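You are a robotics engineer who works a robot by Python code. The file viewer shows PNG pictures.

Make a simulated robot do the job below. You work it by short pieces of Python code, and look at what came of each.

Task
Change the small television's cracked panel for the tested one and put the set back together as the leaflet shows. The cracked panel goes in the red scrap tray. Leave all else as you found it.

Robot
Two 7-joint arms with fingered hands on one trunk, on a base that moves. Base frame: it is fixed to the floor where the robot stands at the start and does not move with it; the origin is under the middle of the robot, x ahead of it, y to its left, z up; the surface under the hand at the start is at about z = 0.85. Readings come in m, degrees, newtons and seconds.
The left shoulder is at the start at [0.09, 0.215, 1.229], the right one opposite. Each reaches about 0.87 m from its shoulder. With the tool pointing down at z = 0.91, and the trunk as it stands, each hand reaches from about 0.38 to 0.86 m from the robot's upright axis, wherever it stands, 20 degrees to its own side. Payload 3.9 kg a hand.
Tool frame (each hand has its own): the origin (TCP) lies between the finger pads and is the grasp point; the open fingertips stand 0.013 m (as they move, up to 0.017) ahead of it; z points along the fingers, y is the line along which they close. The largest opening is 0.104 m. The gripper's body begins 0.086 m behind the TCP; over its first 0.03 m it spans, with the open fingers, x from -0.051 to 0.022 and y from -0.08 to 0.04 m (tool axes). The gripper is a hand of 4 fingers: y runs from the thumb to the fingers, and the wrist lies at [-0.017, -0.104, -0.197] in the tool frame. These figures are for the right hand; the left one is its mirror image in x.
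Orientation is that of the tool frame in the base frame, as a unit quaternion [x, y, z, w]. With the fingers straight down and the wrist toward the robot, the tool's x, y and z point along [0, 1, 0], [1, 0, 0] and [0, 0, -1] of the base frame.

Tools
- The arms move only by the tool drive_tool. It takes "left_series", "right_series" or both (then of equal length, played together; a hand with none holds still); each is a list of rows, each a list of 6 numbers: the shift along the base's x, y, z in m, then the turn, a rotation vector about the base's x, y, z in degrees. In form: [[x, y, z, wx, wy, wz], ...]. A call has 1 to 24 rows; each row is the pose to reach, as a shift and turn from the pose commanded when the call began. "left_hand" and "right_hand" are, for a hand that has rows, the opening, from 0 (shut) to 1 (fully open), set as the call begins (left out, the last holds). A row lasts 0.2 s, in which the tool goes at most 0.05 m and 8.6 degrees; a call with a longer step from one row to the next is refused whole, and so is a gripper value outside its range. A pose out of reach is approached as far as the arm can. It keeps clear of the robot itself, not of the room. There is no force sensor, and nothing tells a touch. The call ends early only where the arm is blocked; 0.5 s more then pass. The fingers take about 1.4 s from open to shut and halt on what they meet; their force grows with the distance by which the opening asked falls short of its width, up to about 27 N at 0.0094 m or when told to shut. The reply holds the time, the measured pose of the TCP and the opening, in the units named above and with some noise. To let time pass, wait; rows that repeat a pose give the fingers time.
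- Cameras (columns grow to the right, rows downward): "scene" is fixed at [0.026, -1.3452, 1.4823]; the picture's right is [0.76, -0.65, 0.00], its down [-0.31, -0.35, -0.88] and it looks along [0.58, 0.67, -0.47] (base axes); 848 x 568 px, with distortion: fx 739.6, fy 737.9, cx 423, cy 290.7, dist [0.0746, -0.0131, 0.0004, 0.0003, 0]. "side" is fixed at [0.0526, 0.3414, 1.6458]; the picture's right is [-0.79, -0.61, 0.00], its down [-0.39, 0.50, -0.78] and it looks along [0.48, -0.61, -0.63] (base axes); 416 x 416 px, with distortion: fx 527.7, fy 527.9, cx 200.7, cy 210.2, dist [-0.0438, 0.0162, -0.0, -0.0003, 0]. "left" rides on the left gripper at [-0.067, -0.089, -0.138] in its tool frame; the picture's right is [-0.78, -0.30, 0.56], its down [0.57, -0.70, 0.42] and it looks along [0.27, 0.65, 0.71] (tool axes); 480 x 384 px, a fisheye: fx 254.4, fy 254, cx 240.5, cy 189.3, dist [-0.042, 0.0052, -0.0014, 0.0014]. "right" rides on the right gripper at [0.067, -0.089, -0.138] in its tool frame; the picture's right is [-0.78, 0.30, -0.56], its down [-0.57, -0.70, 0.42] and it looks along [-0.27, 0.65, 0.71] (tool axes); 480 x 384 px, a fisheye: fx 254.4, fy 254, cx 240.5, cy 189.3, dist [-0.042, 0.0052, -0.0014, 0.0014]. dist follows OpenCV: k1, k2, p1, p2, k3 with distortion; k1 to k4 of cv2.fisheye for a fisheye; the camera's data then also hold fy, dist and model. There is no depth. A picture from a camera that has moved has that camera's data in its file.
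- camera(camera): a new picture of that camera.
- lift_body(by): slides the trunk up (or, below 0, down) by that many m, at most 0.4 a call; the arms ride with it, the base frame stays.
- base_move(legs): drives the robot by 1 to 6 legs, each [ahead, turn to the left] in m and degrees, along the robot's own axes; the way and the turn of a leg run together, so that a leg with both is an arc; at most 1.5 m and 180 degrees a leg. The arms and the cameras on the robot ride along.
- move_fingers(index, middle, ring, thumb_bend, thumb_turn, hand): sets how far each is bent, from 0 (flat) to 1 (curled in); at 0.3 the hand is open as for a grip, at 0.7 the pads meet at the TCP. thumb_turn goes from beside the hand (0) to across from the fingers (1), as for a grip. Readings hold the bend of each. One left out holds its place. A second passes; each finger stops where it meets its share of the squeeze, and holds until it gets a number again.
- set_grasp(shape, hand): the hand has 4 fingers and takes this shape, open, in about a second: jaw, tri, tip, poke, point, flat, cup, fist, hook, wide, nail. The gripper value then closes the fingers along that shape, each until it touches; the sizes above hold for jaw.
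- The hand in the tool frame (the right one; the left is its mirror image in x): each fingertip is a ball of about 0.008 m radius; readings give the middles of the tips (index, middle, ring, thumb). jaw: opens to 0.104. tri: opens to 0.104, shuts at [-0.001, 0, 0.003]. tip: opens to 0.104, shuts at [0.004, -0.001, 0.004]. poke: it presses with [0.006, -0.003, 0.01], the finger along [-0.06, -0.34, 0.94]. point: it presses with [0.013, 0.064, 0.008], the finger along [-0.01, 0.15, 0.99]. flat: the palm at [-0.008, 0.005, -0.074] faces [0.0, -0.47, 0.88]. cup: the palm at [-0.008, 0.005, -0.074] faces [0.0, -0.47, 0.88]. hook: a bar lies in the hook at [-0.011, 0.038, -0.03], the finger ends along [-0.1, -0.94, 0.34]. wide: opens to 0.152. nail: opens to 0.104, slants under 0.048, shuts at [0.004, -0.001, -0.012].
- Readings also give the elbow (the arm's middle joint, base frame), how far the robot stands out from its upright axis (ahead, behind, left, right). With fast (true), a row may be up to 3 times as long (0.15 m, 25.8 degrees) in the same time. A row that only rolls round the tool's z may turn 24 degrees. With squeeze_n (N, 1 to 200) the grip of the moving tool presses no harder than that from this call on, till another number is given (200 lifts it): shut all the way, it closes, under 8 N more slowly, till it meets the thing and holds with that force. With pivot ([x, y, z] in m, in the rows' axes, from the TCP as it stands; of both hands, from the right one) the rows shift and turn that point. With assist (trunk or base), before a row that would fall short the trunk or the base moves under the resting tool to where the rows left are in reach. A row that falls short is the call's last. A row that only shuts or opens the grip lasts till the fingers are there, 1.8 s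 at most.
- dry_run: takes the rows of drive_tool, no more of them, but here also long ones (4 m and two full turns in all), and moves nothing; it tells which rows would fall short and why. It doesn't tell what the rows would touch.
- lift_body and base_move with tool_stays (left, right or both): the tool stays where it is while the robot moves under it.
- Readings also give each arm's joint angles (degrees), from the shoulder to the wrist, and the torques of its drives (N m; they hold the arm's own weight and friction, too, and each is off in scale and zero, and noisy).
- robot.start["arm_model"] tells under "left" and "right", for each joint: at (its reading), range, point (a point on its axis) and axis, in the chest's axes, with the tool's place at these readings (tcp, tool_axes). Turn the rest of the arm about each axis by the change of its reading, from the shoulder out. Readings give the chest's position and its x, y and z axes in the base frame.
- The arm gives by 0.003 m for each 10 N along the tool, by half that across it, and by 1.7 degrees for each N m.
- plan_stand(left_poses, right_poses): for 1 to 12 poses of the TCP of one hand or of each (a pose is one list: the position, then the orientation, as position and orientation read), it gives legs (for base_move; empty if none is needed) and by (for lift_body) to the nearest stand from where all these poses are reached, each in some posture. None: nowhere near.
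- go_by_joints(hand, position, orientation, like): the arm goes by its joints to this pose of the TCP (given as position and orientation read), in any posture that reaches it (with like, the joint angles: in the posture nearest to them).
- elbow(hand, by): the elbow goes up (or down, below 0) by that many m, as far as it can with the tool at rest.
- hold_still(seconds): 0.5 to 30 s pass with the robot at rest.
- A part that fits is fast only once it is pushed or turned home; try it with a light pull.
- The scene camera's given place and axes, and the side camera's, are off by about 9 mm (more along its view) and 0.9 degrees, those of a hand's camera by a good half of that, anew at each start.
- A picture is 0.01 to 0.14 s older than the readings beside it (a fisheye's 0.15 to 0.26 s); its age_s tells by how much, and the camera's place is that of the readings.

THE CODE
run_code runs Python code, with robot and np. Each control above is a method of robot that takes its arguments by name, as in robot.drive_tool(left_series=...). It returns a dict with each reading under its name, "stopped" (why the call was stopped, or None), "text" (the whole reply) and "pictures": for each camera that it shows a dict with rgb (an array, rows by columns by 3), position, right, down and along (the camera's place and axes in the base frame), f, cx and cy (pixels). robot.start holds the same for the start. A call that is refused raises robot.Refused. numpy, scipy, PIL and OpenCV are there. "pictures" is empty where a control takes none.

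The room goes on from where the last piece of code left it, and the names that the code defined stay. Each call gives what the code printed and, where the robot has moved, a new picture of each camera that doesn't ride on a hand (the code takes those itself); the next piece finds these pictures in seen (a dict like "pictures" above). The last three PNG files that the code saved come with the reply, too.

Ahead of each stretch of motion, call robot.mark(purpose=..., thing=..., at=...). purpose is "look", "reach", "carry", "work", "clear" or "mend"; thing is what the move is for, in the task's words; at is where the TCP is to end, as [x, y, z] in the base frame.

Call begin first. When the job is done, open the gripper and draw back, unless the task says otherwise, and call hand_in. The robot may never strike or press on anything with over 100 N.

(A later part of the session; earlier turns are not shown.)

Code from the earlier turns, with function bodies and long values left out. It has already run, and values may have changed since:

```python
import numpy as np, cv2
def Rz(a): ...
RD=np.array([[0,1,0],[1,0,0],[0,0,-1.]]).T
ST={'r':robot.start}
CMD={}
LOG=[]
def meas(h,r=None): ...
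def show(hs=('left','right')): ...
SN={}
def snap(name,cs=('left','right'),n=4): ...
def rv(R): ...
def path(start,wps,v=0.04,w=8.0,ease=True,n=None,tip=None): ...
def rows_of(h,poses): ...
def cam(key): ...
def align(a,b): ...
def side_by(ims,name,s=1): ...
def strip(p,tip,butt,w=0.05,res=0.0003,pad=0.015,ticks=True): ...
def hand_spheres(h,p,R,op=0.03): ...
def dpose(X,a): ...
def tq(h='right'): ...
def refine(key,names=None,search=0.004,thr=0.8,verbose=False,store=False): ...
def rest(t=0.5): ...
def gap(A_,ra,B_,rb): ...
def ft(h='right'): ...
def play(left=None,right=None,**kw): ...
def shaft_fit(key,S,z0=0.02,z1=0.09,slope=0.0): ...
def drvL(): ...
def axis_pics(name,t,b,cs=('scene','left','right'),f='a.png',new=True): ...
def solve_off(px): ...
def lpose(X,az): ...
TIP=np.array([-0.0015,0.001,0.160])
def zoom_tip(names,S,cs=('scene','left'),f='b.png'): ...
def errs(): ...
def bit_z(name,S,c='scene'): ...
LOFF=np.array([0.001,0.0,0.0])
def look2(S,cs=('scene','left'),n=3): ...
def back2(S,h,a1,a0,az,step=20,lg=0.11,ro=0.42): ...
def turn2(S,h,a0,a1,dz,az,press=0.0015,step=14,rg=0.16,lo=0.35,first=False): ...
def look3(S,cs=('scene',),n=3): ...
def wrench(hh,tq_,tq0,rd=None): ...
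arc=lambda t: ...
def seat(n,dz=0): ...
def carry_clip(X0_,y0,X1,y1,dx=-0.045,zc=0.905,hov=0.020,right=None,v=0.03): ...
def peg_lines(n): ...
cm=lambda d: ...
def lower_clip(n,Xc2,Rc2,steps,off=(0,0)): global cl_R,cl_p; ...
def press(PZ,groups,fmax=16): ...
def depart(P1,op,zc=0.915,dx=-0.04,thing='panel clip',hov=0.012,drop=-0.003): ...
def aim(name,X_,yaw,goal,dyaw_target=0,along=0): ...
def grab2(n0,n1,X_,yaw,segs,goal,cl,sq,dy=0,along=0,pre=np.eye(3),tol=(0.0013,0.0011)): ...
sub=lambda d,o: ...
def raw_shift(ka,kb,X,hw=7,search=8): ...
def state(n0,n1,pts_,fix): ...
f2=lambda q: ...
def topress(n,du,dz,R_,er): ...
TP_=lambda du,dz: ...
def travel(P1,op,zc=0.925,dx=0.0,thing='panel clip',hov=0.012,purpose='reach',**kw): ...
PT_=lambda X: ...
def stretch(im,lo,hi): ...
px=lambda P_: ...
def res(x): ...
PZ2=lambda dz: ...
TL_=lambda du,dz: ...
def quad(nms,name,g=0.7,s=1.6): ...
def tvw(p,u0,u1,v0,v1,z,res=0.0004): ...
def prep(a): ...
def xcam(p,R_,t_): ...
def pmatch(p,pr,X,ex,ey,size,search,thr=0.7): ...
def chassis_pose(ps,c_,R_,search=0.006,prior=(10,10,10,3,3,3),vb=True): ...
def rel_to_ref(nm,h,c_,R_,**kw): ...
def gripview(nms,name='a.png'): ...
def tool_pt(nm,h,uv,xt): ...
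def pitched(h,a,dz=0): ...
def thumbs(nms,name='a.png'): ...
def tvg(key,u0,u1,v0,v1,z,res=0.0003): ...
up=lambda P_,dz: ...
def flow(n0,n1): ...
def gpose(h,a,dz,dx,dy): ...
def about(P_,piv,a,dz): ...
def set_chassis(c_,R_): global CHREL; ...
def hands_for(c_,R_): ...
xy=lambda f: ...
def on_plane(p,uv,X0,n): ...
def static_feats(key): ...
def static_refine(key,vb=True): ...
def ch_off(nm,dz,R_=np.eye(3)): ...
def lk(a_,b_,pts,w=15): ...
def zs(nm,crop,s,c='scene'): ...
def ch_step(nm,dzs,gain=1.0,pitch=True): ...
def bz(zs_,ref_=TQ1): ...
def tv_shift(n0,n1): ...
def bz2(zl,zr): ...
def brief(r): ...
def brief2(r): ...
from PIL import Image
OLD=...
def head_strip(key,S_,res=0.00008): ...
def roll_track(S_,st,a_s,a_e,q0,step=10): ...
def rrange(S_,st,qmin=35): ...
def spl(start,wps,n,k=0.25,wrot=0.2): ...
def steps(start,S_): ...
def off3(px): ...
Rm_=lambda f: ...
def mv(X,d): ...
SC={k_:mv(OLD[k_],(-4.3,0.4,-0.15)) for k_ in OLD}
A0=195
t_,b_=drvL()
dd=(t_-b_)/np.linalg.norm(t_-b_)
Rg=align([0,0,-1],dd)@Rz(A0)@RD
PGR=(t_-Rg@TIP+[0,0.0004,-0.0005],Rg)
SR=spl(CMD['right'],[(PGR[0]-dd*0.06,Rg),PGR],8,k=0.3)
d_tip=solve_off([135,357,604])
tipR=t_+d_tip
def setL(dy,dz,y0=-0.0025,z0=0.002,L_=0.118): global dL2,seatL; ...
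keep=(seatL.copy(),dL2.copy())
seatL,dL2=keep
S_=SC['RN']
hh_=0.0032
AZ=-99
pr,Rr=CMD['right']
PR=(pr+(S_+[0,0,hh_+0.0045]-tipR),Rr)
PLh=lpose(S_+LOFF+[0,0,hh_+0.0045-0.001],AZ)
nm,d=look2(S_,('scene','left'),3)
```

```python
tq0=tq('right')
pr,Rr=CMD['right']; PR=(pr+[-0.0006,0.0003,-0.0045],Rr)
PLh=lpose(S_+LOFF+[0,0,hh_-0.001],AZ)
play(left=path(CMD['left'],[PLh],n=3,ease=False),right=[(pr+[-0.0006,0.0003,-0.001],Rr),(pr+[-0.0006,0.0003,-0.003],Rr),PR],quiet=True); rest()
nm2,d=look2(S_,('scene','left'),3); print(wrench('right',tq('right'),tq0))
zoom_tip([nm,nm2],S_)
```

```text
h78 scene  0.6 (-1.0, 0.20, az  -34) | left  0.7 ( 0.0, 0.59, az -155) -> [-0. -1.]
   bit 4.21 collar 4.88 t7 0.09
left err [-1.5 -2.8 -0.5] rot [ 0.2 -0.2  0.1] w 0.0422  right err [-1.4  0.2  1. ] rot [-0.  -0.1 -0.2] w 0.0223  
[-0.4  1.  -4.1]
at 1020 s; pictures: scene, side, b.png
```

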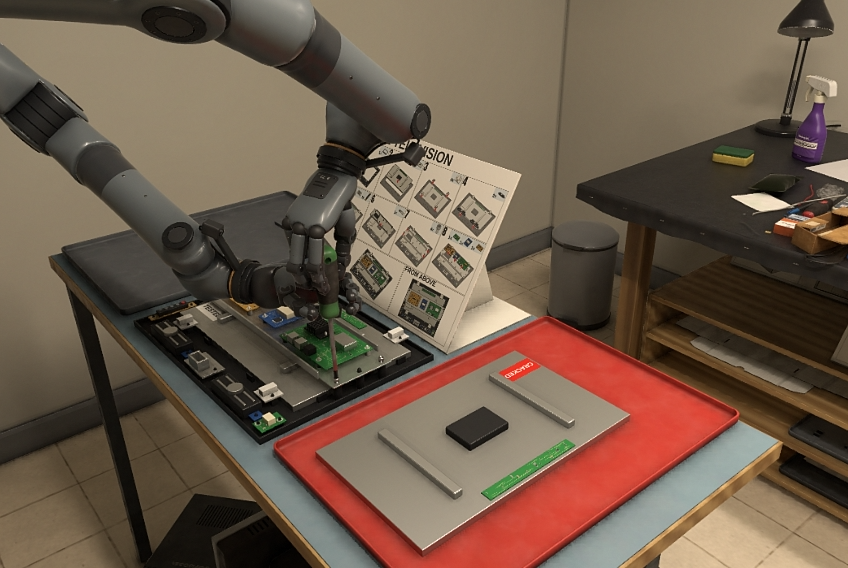

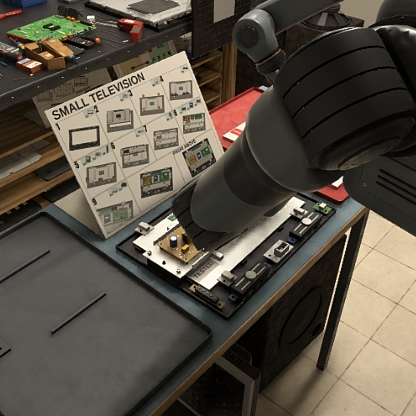

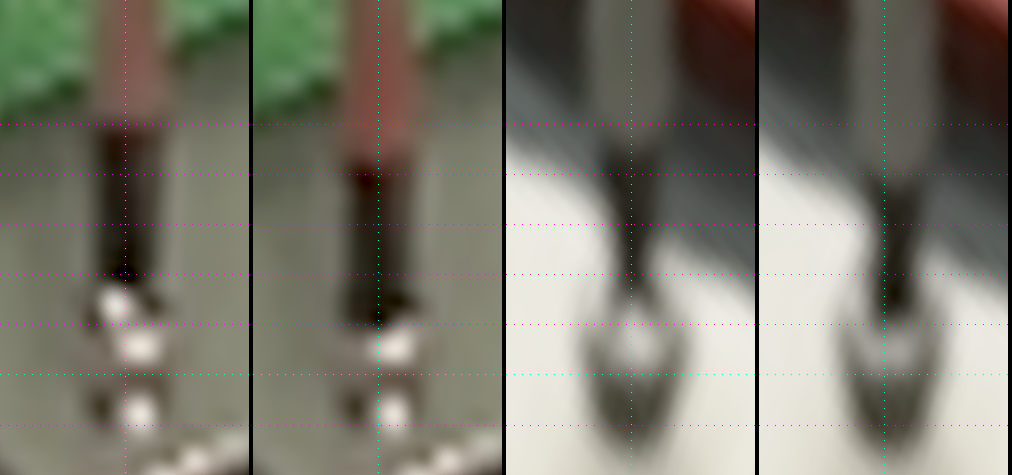

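```python
for i in range(53,77):
    So=OLD['RF'] if i<62 else OLD['RN']
    print('h%d'%i,round(SN['h%d'%i,'scene']['rd']['time_s']),'bit %.2f'%(bit_z('h%d'%i,So)*1e3-13),'x %.1f'%(shaft_fit(('h%d'%i,'scene'),So)[0]*1e3),'Rz %.4f'%(SN['h%d'%i,'scene']['rd']['right_position'][2]-0.16-So[2]))
def tipzoom(items,f='b.png'):
    ims=[]
    for key,S in items:
        im,ex=strip(cam(key),S+[0,0,-0.008],S+[0,0,0.03],w=0.02,res=0.0001,pad=0.0,ticks=False)
        for z in np.arange(-0.004,0.0201,0.004): im[int((0.03-z)/0.0001),::8]=(255,0,255) if abs(z)>1e-6 else (0,255,255)
        im[::8,100]=(0,255,255); cv2.putText(im,key[0],(3,14),0,0.5,(255,255,0),1); ims.append(im)
    side_by(ims,f)
tipzoom([(('h%d'%i,'scene'),OLD['RN']) for i in (62,63,64,70,74,75,76)]+[(('h78','scene'),S_)])
```

```text
h53 318 bit 2.00 x -0.0 Rz 0.0019
h54 324 bit 2.10 x 0.2 Rz 0.0020
h55 330 bit 2.85 x 0.1 Rz 0.0010
h56 336 bit 2.99 x -0.1 Rz 0.0024
h57 343 bit 3.21 x 0.4 Rz 0.0027
h58 350 bit 3.25 x 0.4 Rz 0.0037
h59 357 bit 3.44 x -0.6 Rz 0.0027
h60 363 bit 3.61 x 0.2 Rz 0.0031
h61 370 bit 3.37 x -0.4 Rz 0.0020
h62 376 bit 5.21 x 2.0 Rz 0.0047
h63 378 bit 0.22 x 0.9 Rz -0.0003
h64 383 bit 0.54 x 0.6 Rz -0.0000
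h65 389 bit 0.57 x 0.4 Rz 0.0006
h66 397 bit 1.70 x 0.3 Rz 0.0010
h67 402 bit 1.89 x 0.5 Rz 0.0016
h68 409 bit 1.92 x 0.6 Rz 0.0014
h69 415 bit 1.90 x 0.4 Rz 0.0031
h70 422 bit 2.92 x -0.4 Rz 0.0022
h71 428 bit 3.12 x 0.4 Rz 0.0024
h72 435 bit 3.31 x 0.8 Rz 0.0028
h73 442 bit 3.31 x 0.4 Rz 0.0037
h74 449 bit 3.66 x -0.5 Rz 0.0049
h75 455 bit 3.97 x 0.7 Rz 0.0042
h76 462 bit 3.26 x -0.0 Rz 0.0041
at 1020 s; pictures: b.png
```

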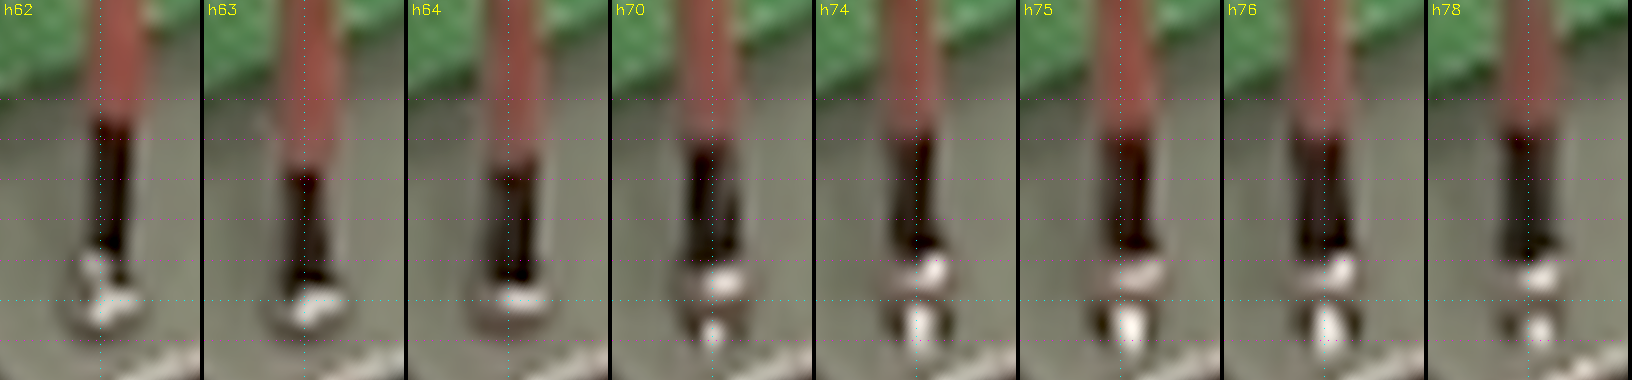

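```python
A1=-105
def stroke_rows(S,h,a0,a1,dz,press,step=14):
    n=int(np.ceil(abs(a1-a0)/step))+1; sp=np.ones(n); sp[0]=sp[-1]=0.5; u=np.cumsum(sp)/sp.sum()
    return [dpose(S+[0,0,h-press],a0)]+[dpose(S+[0,0,h-press+dz*f],a0+(a1-a0)*f) for f in u]
sr=stroke_rows(S_,hh_,A0,A1,-0.00058,0.002); print(len(sr))
rr=robot.dry_run(right_series=rows_of('right',sr),fast=True) if False else robot.dry_run(right_series=rows_of('right',sr)); print(rr['text'][:400])
if rr['text'].startswith('every'):
    turn2(S_,hh_,A0,A1,-0.00058,AZ,press=0.002,first=True); show()
    nm3,_,b=look3(S_,('scene','left')); print(tq())
    refine((nm3,'left'),search=0.008)
    tipzoom([((n_,c_),S_) for c_ in ('scene','left') for n_ in (nm2,nm3)])
```

```text
24
every row is in reach
right fingertips at the last pose, as now bent (base frame): [[0.524, -0.625, 1.039], [0.505, -0.621, 1.039], [0.493, -0.594, 1.108], [0.526, -0.583, 1.04]]
left [ 0.5213 -0.6047  1.0033] w 0.0358 q [36.6, 8.8, -77.2, 70.4, 101.6, 26.3, 30.2]  err mm [-1.3 -0.4  0.8] deg [ 0.12 -0.18  0.26]
right [ 0.5205 -0.6054  1.0434] w 0.0229 q [79.8, 55.4, -106.2, 110.6, 70.9, -91.8, 169.0]  err mm [ 0.  -0.1 -0. ] deg [ 0.    0.   -0.29]
t 1025.5 stand [  0.0783  -0.2593 -12.6034   1.4182]
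  h79 shaft 0.5 (-0.9) bit 2.37 t7 0.02 rerr [ 0.  -0.1 -0. ] rot [ 0.   0.  -0.3] w 0.0358 0.0229
[14.29  4.09  6.23 -1.01 -0.55 -0.5   0.02]
at 1026 s; pictures: scene, side, b.png
```

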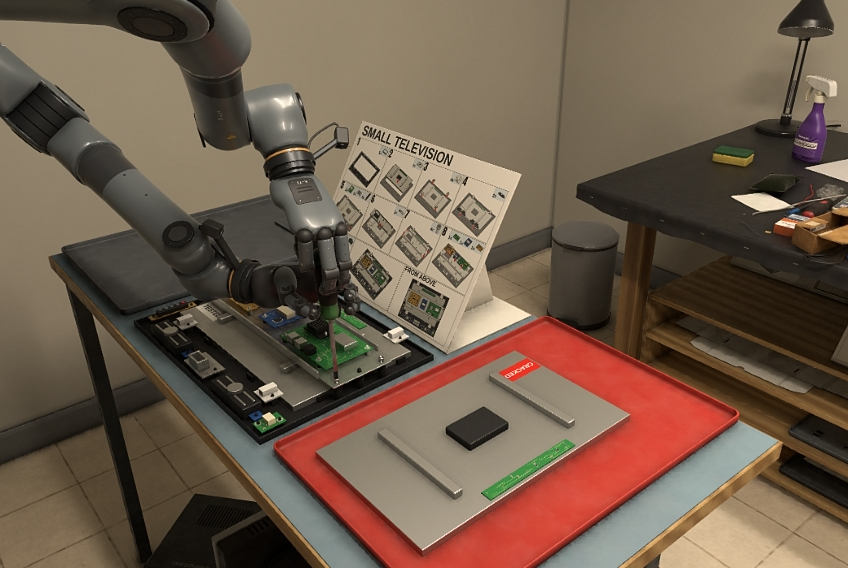

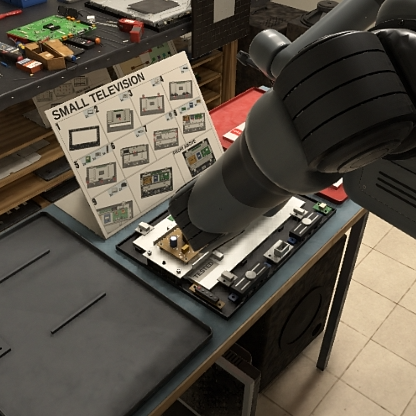

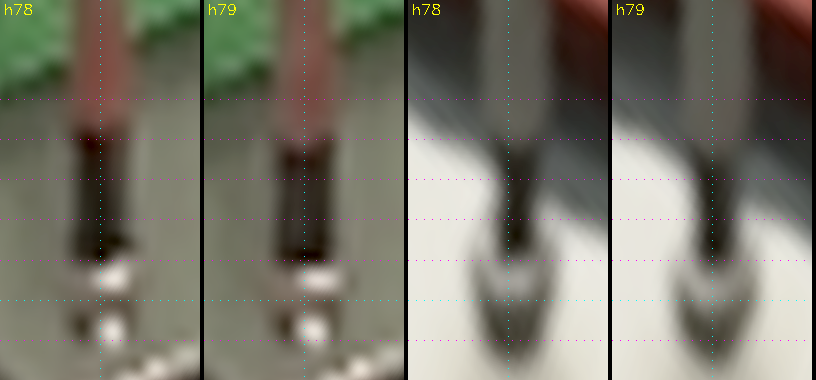

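```python
hh_=0.0025
back2(S_,hh_,A1,A0,AZ); show()
nm4,x0,b=look3(S_,('scene',))
if abs(x0)<0.0015 and b<3.6:
    turn2(S_,hh_,A0,A1,-0.00058,AZ,press=0.0018); show()
    nm5,_,b=look3(S_,('scene','left')); print(tq())
    refine((nm5,'left'),search=0.008)
    tipzoom([((n_,'scene'),S_) for n_ in (nm3,nm4,nm5)]+[((n_,'left'),S_) for n_ in (nm3,nm5)])
```

```text
left [ 0.5208 -0.6067  1.0038] w 0.0208 q [36.6, 8.8, -77.2, 70.4, 101.7, 26.2, 30.4]  err mm [-1.8 -2.4  1.3] deg [0.13 0.05 0.27]
right [ 0.5205 -0.6072  1.0449] w 0.045 q [90.1, 43.1, -125.9, 65.9, -57.1, 86.2, -2.9]  err mm [ 0.4 -0.1 -0.4] deg [0.16 0.02 0.21]
t 1031.3 stand [  0.0782  -0.2595 -12.5978   1.4184]
  h80 shaft 1.2 (-0.6) bit 3.35 t7 0.10 rerr [ 0.4 -0.1 -0.4] rot [0.2 0.  0.2] w 0.0208 0.0450
left [ 0.5215 -0.6051  1.0011] w 0.0373 q [36.6, 8.4, -77.7, 69.5, 100.4, 26.6, 31.6]  err mm [-1.1 -0.8 -0.7] deg [ 0.17 -0.23  0.08]
right [ 0.522  -0.6053  1.0455] w 0.0261 q [74.9, 56.0, -101.2, 110.5, 67.6, -94.6, 167.9]  err mm [1.5 0.  2.6] deg [ 0.08 -0.24 -0.06]
t 1038.1 stand [  0.0784  -0.2596 -12.6034   1.4205]
  h81 shaft 0.7 (-1.1) bit 1.85 t7 0.01 rerr [1.5 0.  2.6] rot [ 0.1 -0.2 -0.1] w 0.0373 0.0261
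[13.65  3.59  6.09 -0.7  -0.37 -0.23  0.01]
at 1038 s; pictures: scene, side, b.png
```

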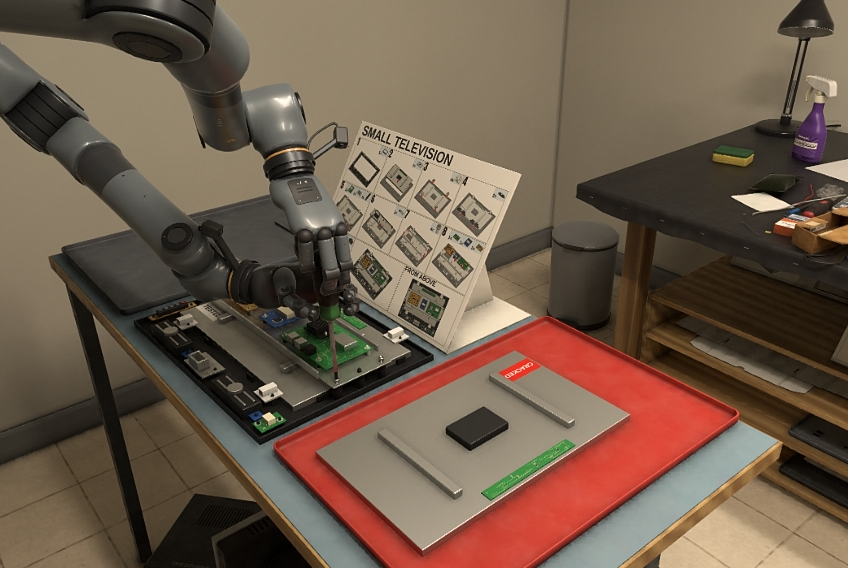

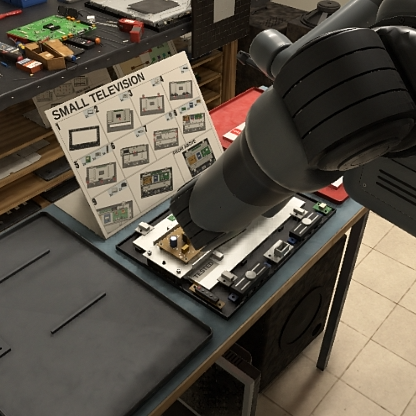

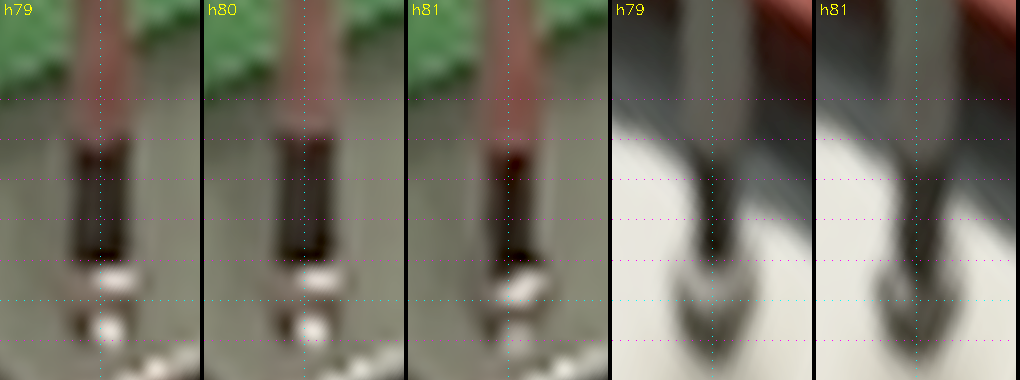

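```python
def cycle(S,h,a0,a1,az,aprev=None,press=0.0018,chk='scene'):
    back2(S,h,A1 if aprev is None else aprev,a0,az)
    n1,x0,b=look3(S,('scene',))
    if abs(x0)>0.002 or b>h*1e3+1.6: print('check'); return [n1],None
    turn2(S,h,a0,a1,-0.0007*abs(a1-a0)/360,az,press=press)
    n2,x0,b=look3(S,('scene','left')); refine((n2,'left'),search=0.008)
    return [n1,n2],b
names=[]
for hh_ in (0.0019,0.0013):
    ns,b=cycle(S_,hh_,A0,A1,AZ); names+=ns
    if b is None or abs(b-(hh_*1e3-0.58))>0.7: break
show(); tipzoom([((n_,'scene'),S_) for n_ in [nm5]+names]+[((n_,'left'),S_) for n_ in [nm5]+names if (n_,'left') in SN])
```

```text
h82 shaft 0.7 (-0.8) bit 2.01 t7 0.11 rerr [-0.5  1.4  0.2] rot [0.1 0.1 0.1] w 0.0175 0.0432
  h83 shaft 0.9 (-1.1) bit 0.92 t7 0.04 rerr [0.4 0.4 1.6] rot [ 0.   0.  -0.3] w 0.0364 0.0231
  h84 shaft 1.3 (-0.4) bit 1.39 t7 0.11 rerr [-0.9 -0.1 -0.7] rot [0.1 0.1 0.2] w 0.0193 0.0451
  h85 shaft 0.9 (-1.0) bit 0.35 t7 0.06 rerr [-1.   0.1  0.9] rot [ 0.   0.1 -0.4] w 0.0378 0.0246
left [ 0.5208 -0.6045  1.0016] w 0.0378 q [36.3, 8.0, -77.9, 68.5, 99.0, 26.8, 33.0]  err mm [-1.8 -0.2  1. ] deg [ 0.11 -0.17  0.03]
right [ 0.5195 -0.6052  1.0426] w 0.0246 q [74.6, 55.4, -101.4, 109.8, 67.7, -94.6, 168.1]  err mm [-1.   0.1  0.9] deg [ 0.01  0.11 -0.4 ]
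t 1063.7 stand [  0.0777  -0.2595 -12.6034   1.4235]
at 1064 s; pictures: scene, side, b.png
```

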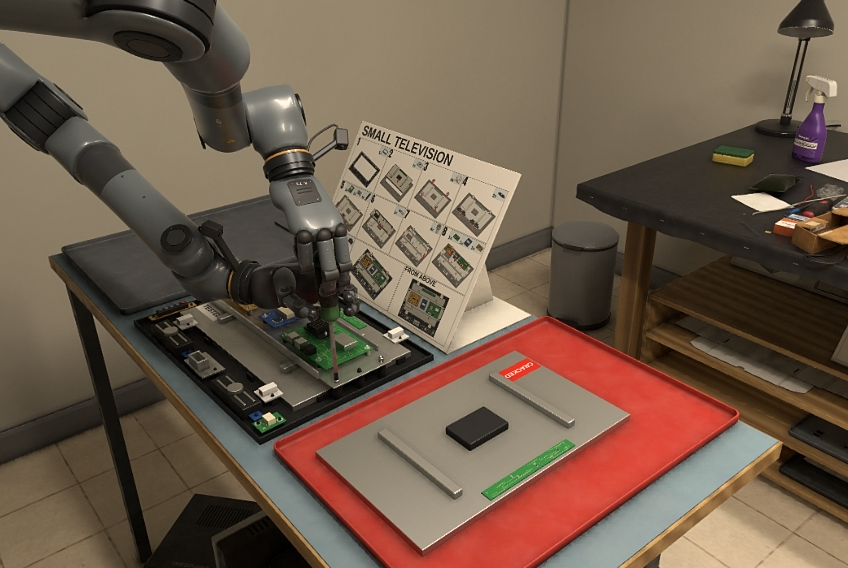

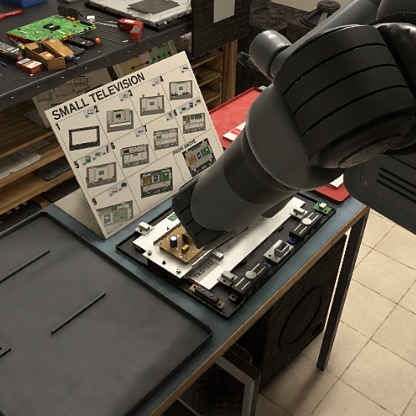

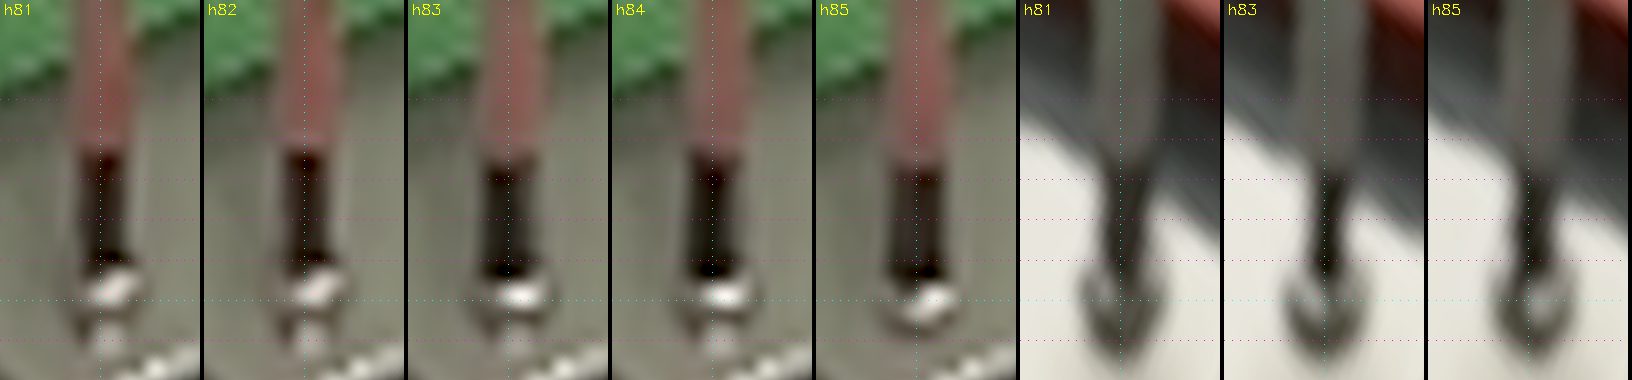

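```python
def part(S,h,a0,a1,az,press=0.0022,step=13,lo=None,dz=0.0):
    n=int(np.ceil(abs(a1-a0)/step))+1; sp=np.ones(n); sp[0]=sp[-1]=0.5; u=np.cumsum(sp)/sp.sum()
    sr=[dpose(S+[0,0,h-press+dz*f],a0+(a1-a0)*f) for f in u]; sl=[lpose(S+LOFF+[0,0,h-0.001+dz*f],az) for f in u]
    if lo is not None: sr=[dpose(S+[0,0,h-press],a0)]+sr; sl=[sl[0]]+sl
    r=play(left=sl,right=sr,lh=lo,quiet=True); n_,x0,b=look3(S,('scene','left','right'),2); print('      a',a1,'tq',tq(),'q',ST['r']['right_joint angles']); return n_
def handle_zoom(names,S,cs=('left','right'),f='a.png'):
    rows=[]
    for c in cs:
        rows.append(np.hstack([strip(cam((n_,c)),S+[0,0,0.15],S+[0,0,0.21],w=0.06,res=0.0003,pad=0.005,ticks=False)[0] for n_ in names]))
    Image.fromarray(np.vstack(rows)).save(f)
hh_=0.0005
back2(S_,hh_,A1,A0,AZ); n0,x0,b=look3(S_,('scene','left','right'),2)
play(left=[lpose(S_+LOFF+[0,0,hh_-0.001],AZ)],right=[dpose(S_+[0,0,hh_],A0)],rh=0.16,quiet=True)
names=[n0]; a=A0
for i in range(4):
    names.append(part(S_,hh_-0.00014*i,a,a-75,AZ,lo=0.35 if i==0 else None,dz=-0.00014)); a-=75
    pm,Rm=meas('right'); lag=rv(Rm@CMD['right'][1].T)[2]
    if abs(tq()[6]-0.06)>0.15 or abs(lag)>1.0: break
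print(a)
tipzoom([((n_,'scene'),S_) for n_ in names]); handle_zoom(names,S_,('scene','left','right'))
```

```text
h86 shaft 0.8 (-0.9) bit 0.55 t7 0.12 rerr [-1.1  0.4 -0.9] rot [-0.   0.2 -0. ] w 0.0190 0.0445
  h87 shaft 0.7 (-0.7) bit 0.35 t7 0.07 rerr [-0.8 -1.   0.9] rot [-0.   0.1 -0.1] w 0.0377 0.0237
      a 120 tq [16.02  6.05  5.5  -3.39  0.74  0.33  0.07] q [77.8, 59.2, -116.2, 68.2, -31.1, 71.9, 44.0]
  h88 shaft 0.6 (-0.6) bit 0.14 t7 0.04 rerr [1.2 0.4 1.8] rot [-0.  -0.1 -0. ] w 0.0377 0.0231
      a 45 tq [12.14  5.68  5.87 -1.36  0.44  0.01  0.04] q [74.4, 81.5, -117.0, 100.7, -22.1, 17.0, 92.7]
  h89 shaft 0.5 (-0.9) bit -0.10 t7 0.01 rerr [-0.1 -0.5  1.4] rot [ 0.  -0.3 -0.2] w 0.0377 0.0225
      a -30 tq [11.8   3.54  5.29  0.28 -0.43 -0.22  0.01] q [78.3, 75.9, -121.2, 124.9, 17.0, -55.8, 121.5]
  h90 shaft 0.7 (-1.1) bit -0.27 t7 0.05 rerr [-1.6 -0.7  2.2] rot [-0.3 -0.2 -0.4] w 0.0377 0.0226
      a -105 tq [13.86  4.05  6.18 -0.7  -0.54 -0.35  0.05] q [75.6, 56.0, -102.0, 110.7, 68.0, -94.4, 168.4]
-105
at 1079 s; pictures: scene, side, b.png, a.png
```

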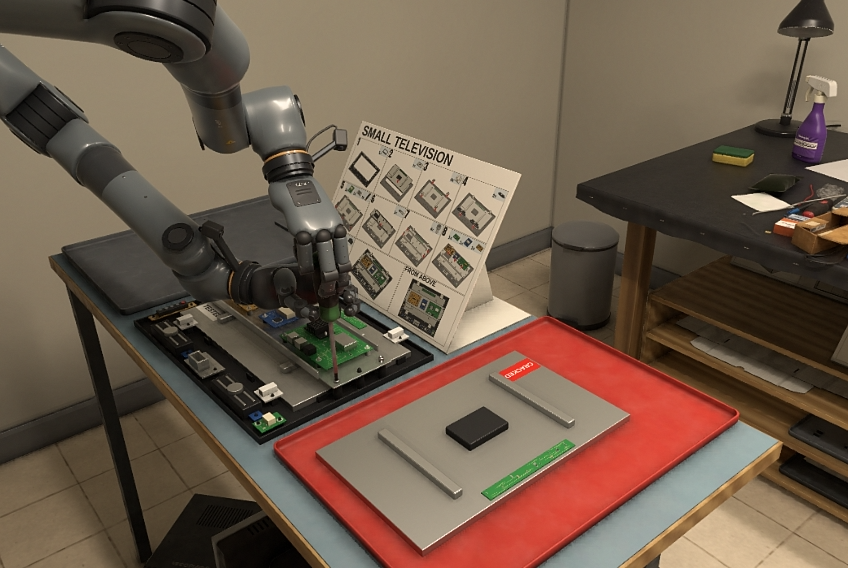

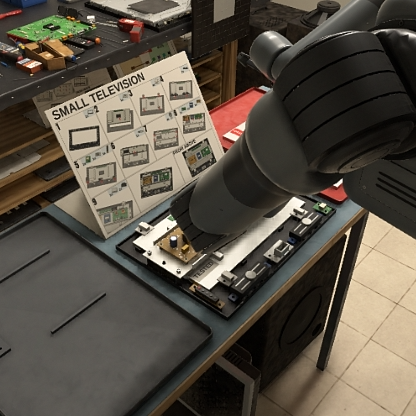

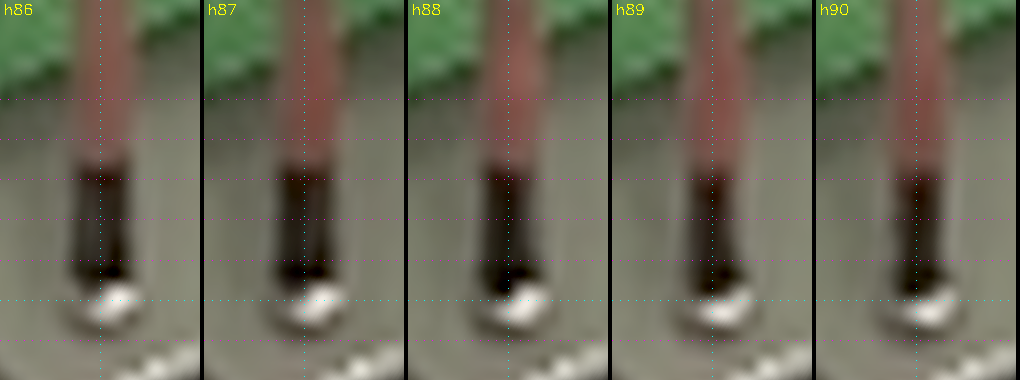

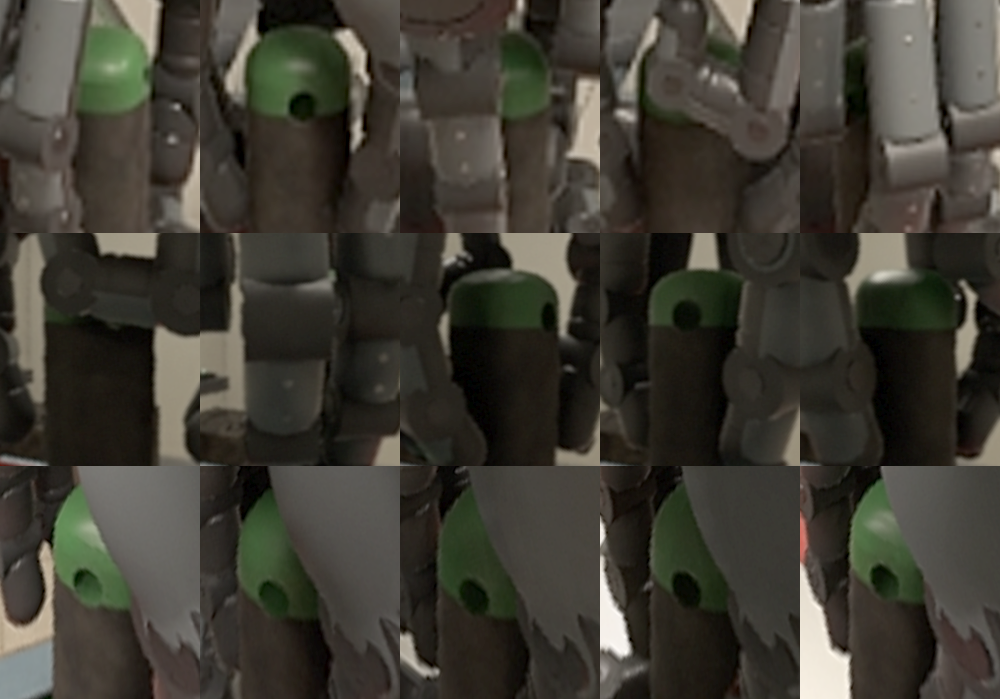

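```python
hh_=-0.0001
back2(S_,hh_,A1,A0,AZ); n0,x0,b=look3(S_,('scene','left','right'),2)
play(left=[lpose(S_+LOFF+[0,0,hh_-0.001],AZ)],right=[dpose(S_+[0,0,hh_],A0)],rh=0.16,quiet=True)
names=[n0]; a=A0
for i in range(2):
    names.append(part(S_,hh_-0.0001*i,a,a-75,AZ,lo=0.35 if i==0 else None,dz=-0.0001)); a-=75
    pm,Rm=meas('right'); lag=rv(Rm@CMD['right'][1].T)[2]
    if abs(tq()[6]-0.06)>0.12 or abs(lag)>1.0: break
print(a); ft('right')
tipzoom([((n_,'scene'),S_) for n_ in ['h90']+names]+[((n_,'left'),S_) for n_ in ['h90']+names if refine((n_,'left'),search=0.008) is not None]); handle_zoom(['h90']+names,S_,('scene','left','right'))
```

```text
h91 shaft 0.8 (-0.8) bit -0.21 t7 0.13 rerr [-0.6 -0.5  0.2] rot [ 0.  0. -0.] w 0.0186 0.0437
  h92 shaft 0.7 (-0.6) bit -0.50 t7 0.06 rerr [ 0.4 -0.3  0. ] rot [ 0.1  0.  -0.2] w 0.0360 0.0242
      a 120 tq [15.88  5.85  5.74 -2.81  0.89  0.28  0.06] q [79.3, 59.0, -118.7, 68.6, -29.2, 71.2, 43.2]
  h93 shaft 1.0 (-0.4) bit -0.54 t7 0.36 rerr [ 0.3 -1.1  0. ] rot [-0.1 -0.1  0.2] w 0.0360 0.0223
      a 45 tq [11.41  5.84  6.22 -1.12  0.61 -0.12  0.36] q [76.8, 81.0, -120.4, 101.2, -17.9, 16.2, 88.8]
45
[[7.7, 16.5, 3.3], [-11.3, 21.2, 3.6], [-29.9, -4.9, -63.2], [-3.1, -20.0, 2.3]] [0.64, 0.61, 1.0, 0.61, 1.0] 0.0223
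at 1090 s; pictures: scene, side, b.png, a.png
```

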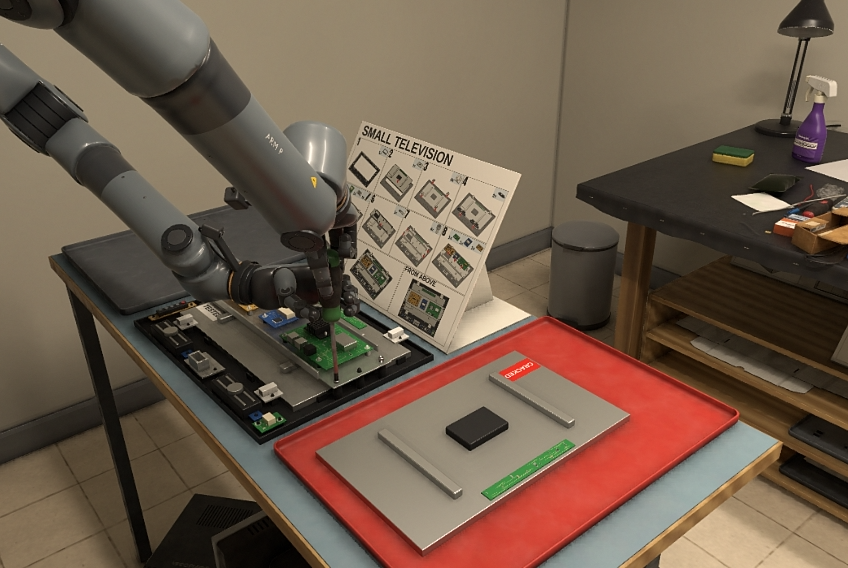

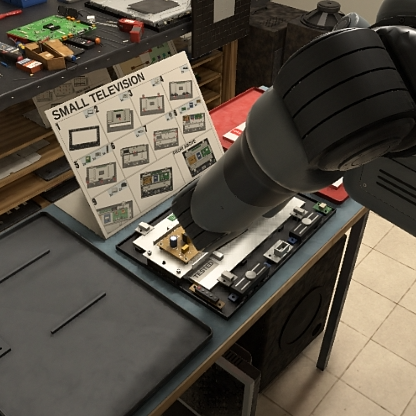

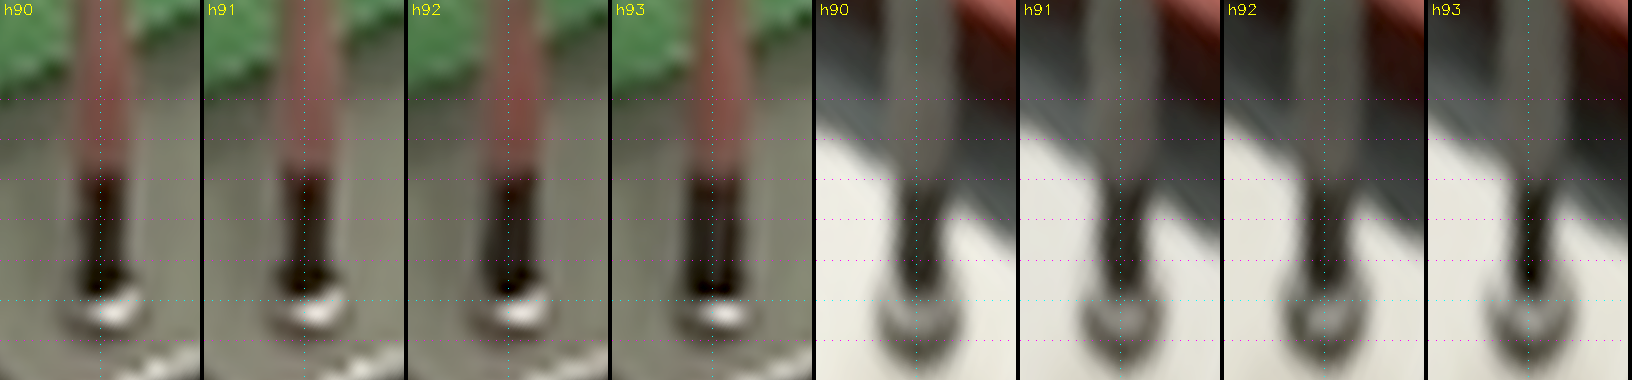

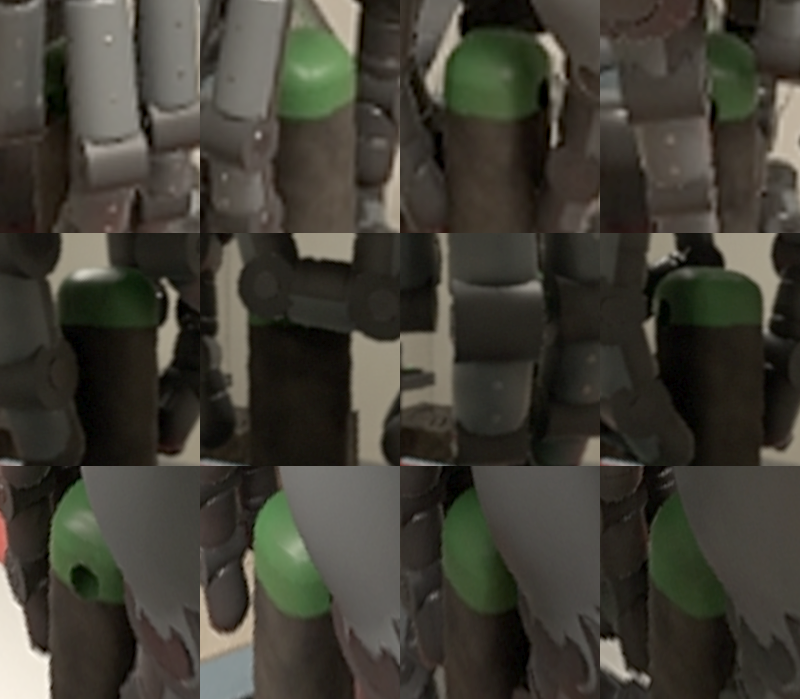

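```python
n_=part(S_,-0.0003,a,a-24,AZ,step=8); a-=24; ft('right')
refine((n_,'left'),search=0.008)
handle_zoom(['h92','h93',n_],S_,('scene','left','right')); tipzoom([((k_,c_),S_) for c_ in ('scene','left') for k_ in ('h92','h93',n_)])
snap('m10',('scene',),4); tv_shift('m1','m10')
```

```text
h94 shaft 1.3 (-0.4) bit -0.46 t7 0.37 rerr [-1.  -0.1  1.2] rot [-0.2 -0.   0.6] w 0.0360 0.0236
      a 21 tq [11.6   4.14  5.01 -0.87  0.5  -0.36  0.37] q [84.1, 81.5, -130.5, 110.7, -12.8, -5.8, 103.8]
[[7.7, 16.5, 3.3], [-11.6, 20.9, 3.0], [-29.9, -4.9, -63.2], [-1.1, -20.2, 2.4]] [0.64, 0.61, 1.0, 0.6, 1.0] 0.0236
m1 -> m10 TV shift [-0.02  0.07  0.02] res 0.25
at 1091 s; pictures: scene, side, a.png, b.png
```

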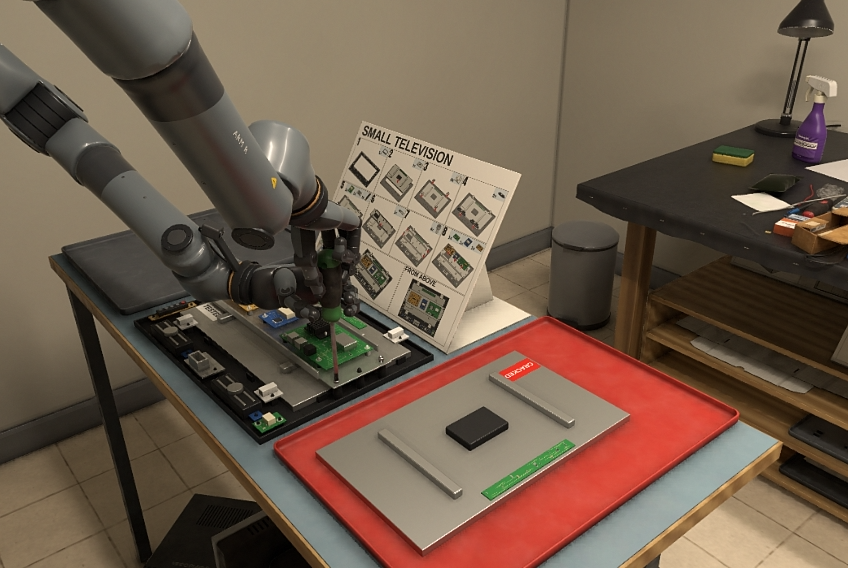

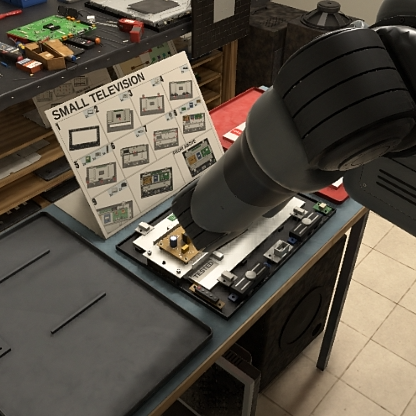

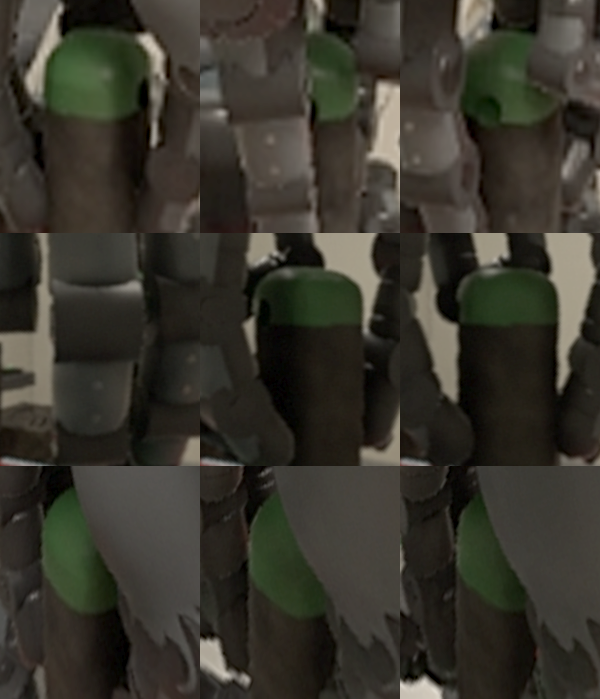

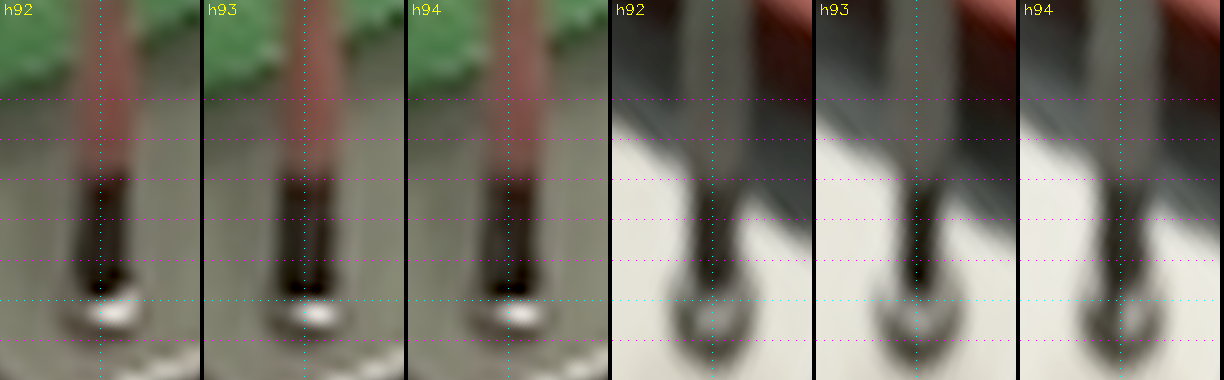

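```python
n2_=part(S_,-0.0004,a,a-30,AZ,step=10); a-=30; ft('right')
refine((n2_,'left'),search=0.008)
handle_zoom(['h93',n_,n2_],S_,('scene','left','right')); tipzoom([((k_,c_),S_) for c_ in ('scene','left') for k_ in ('h93',n_,n2_)])
```

```text
h95 shaft 1.1 (-0.5) bit -0.64 t7 0.53 rerr [ 0.6 -0.5  1.2] rot [ 0.1 -0.1  1.1] w 0.0360 0.0236
      a -9 tq [11.52  4.66  6.39 -0.52 -0.26 -0.33  0.53] q [77.5, 81.1, -122.8, 121.9, 7.2, -36.1, 106.9]
[[7.8, 15.9, 3.3], [-11.3, 22.2, 3.3], [-29.9, -4.9, -63.2], [-1.8, -20.8, 2.0]] [0.65, 0.6, 1.0, 0.6, 1.0] 0.0236
at 1092 s; pictures: scene, side, a.png, b.png
```

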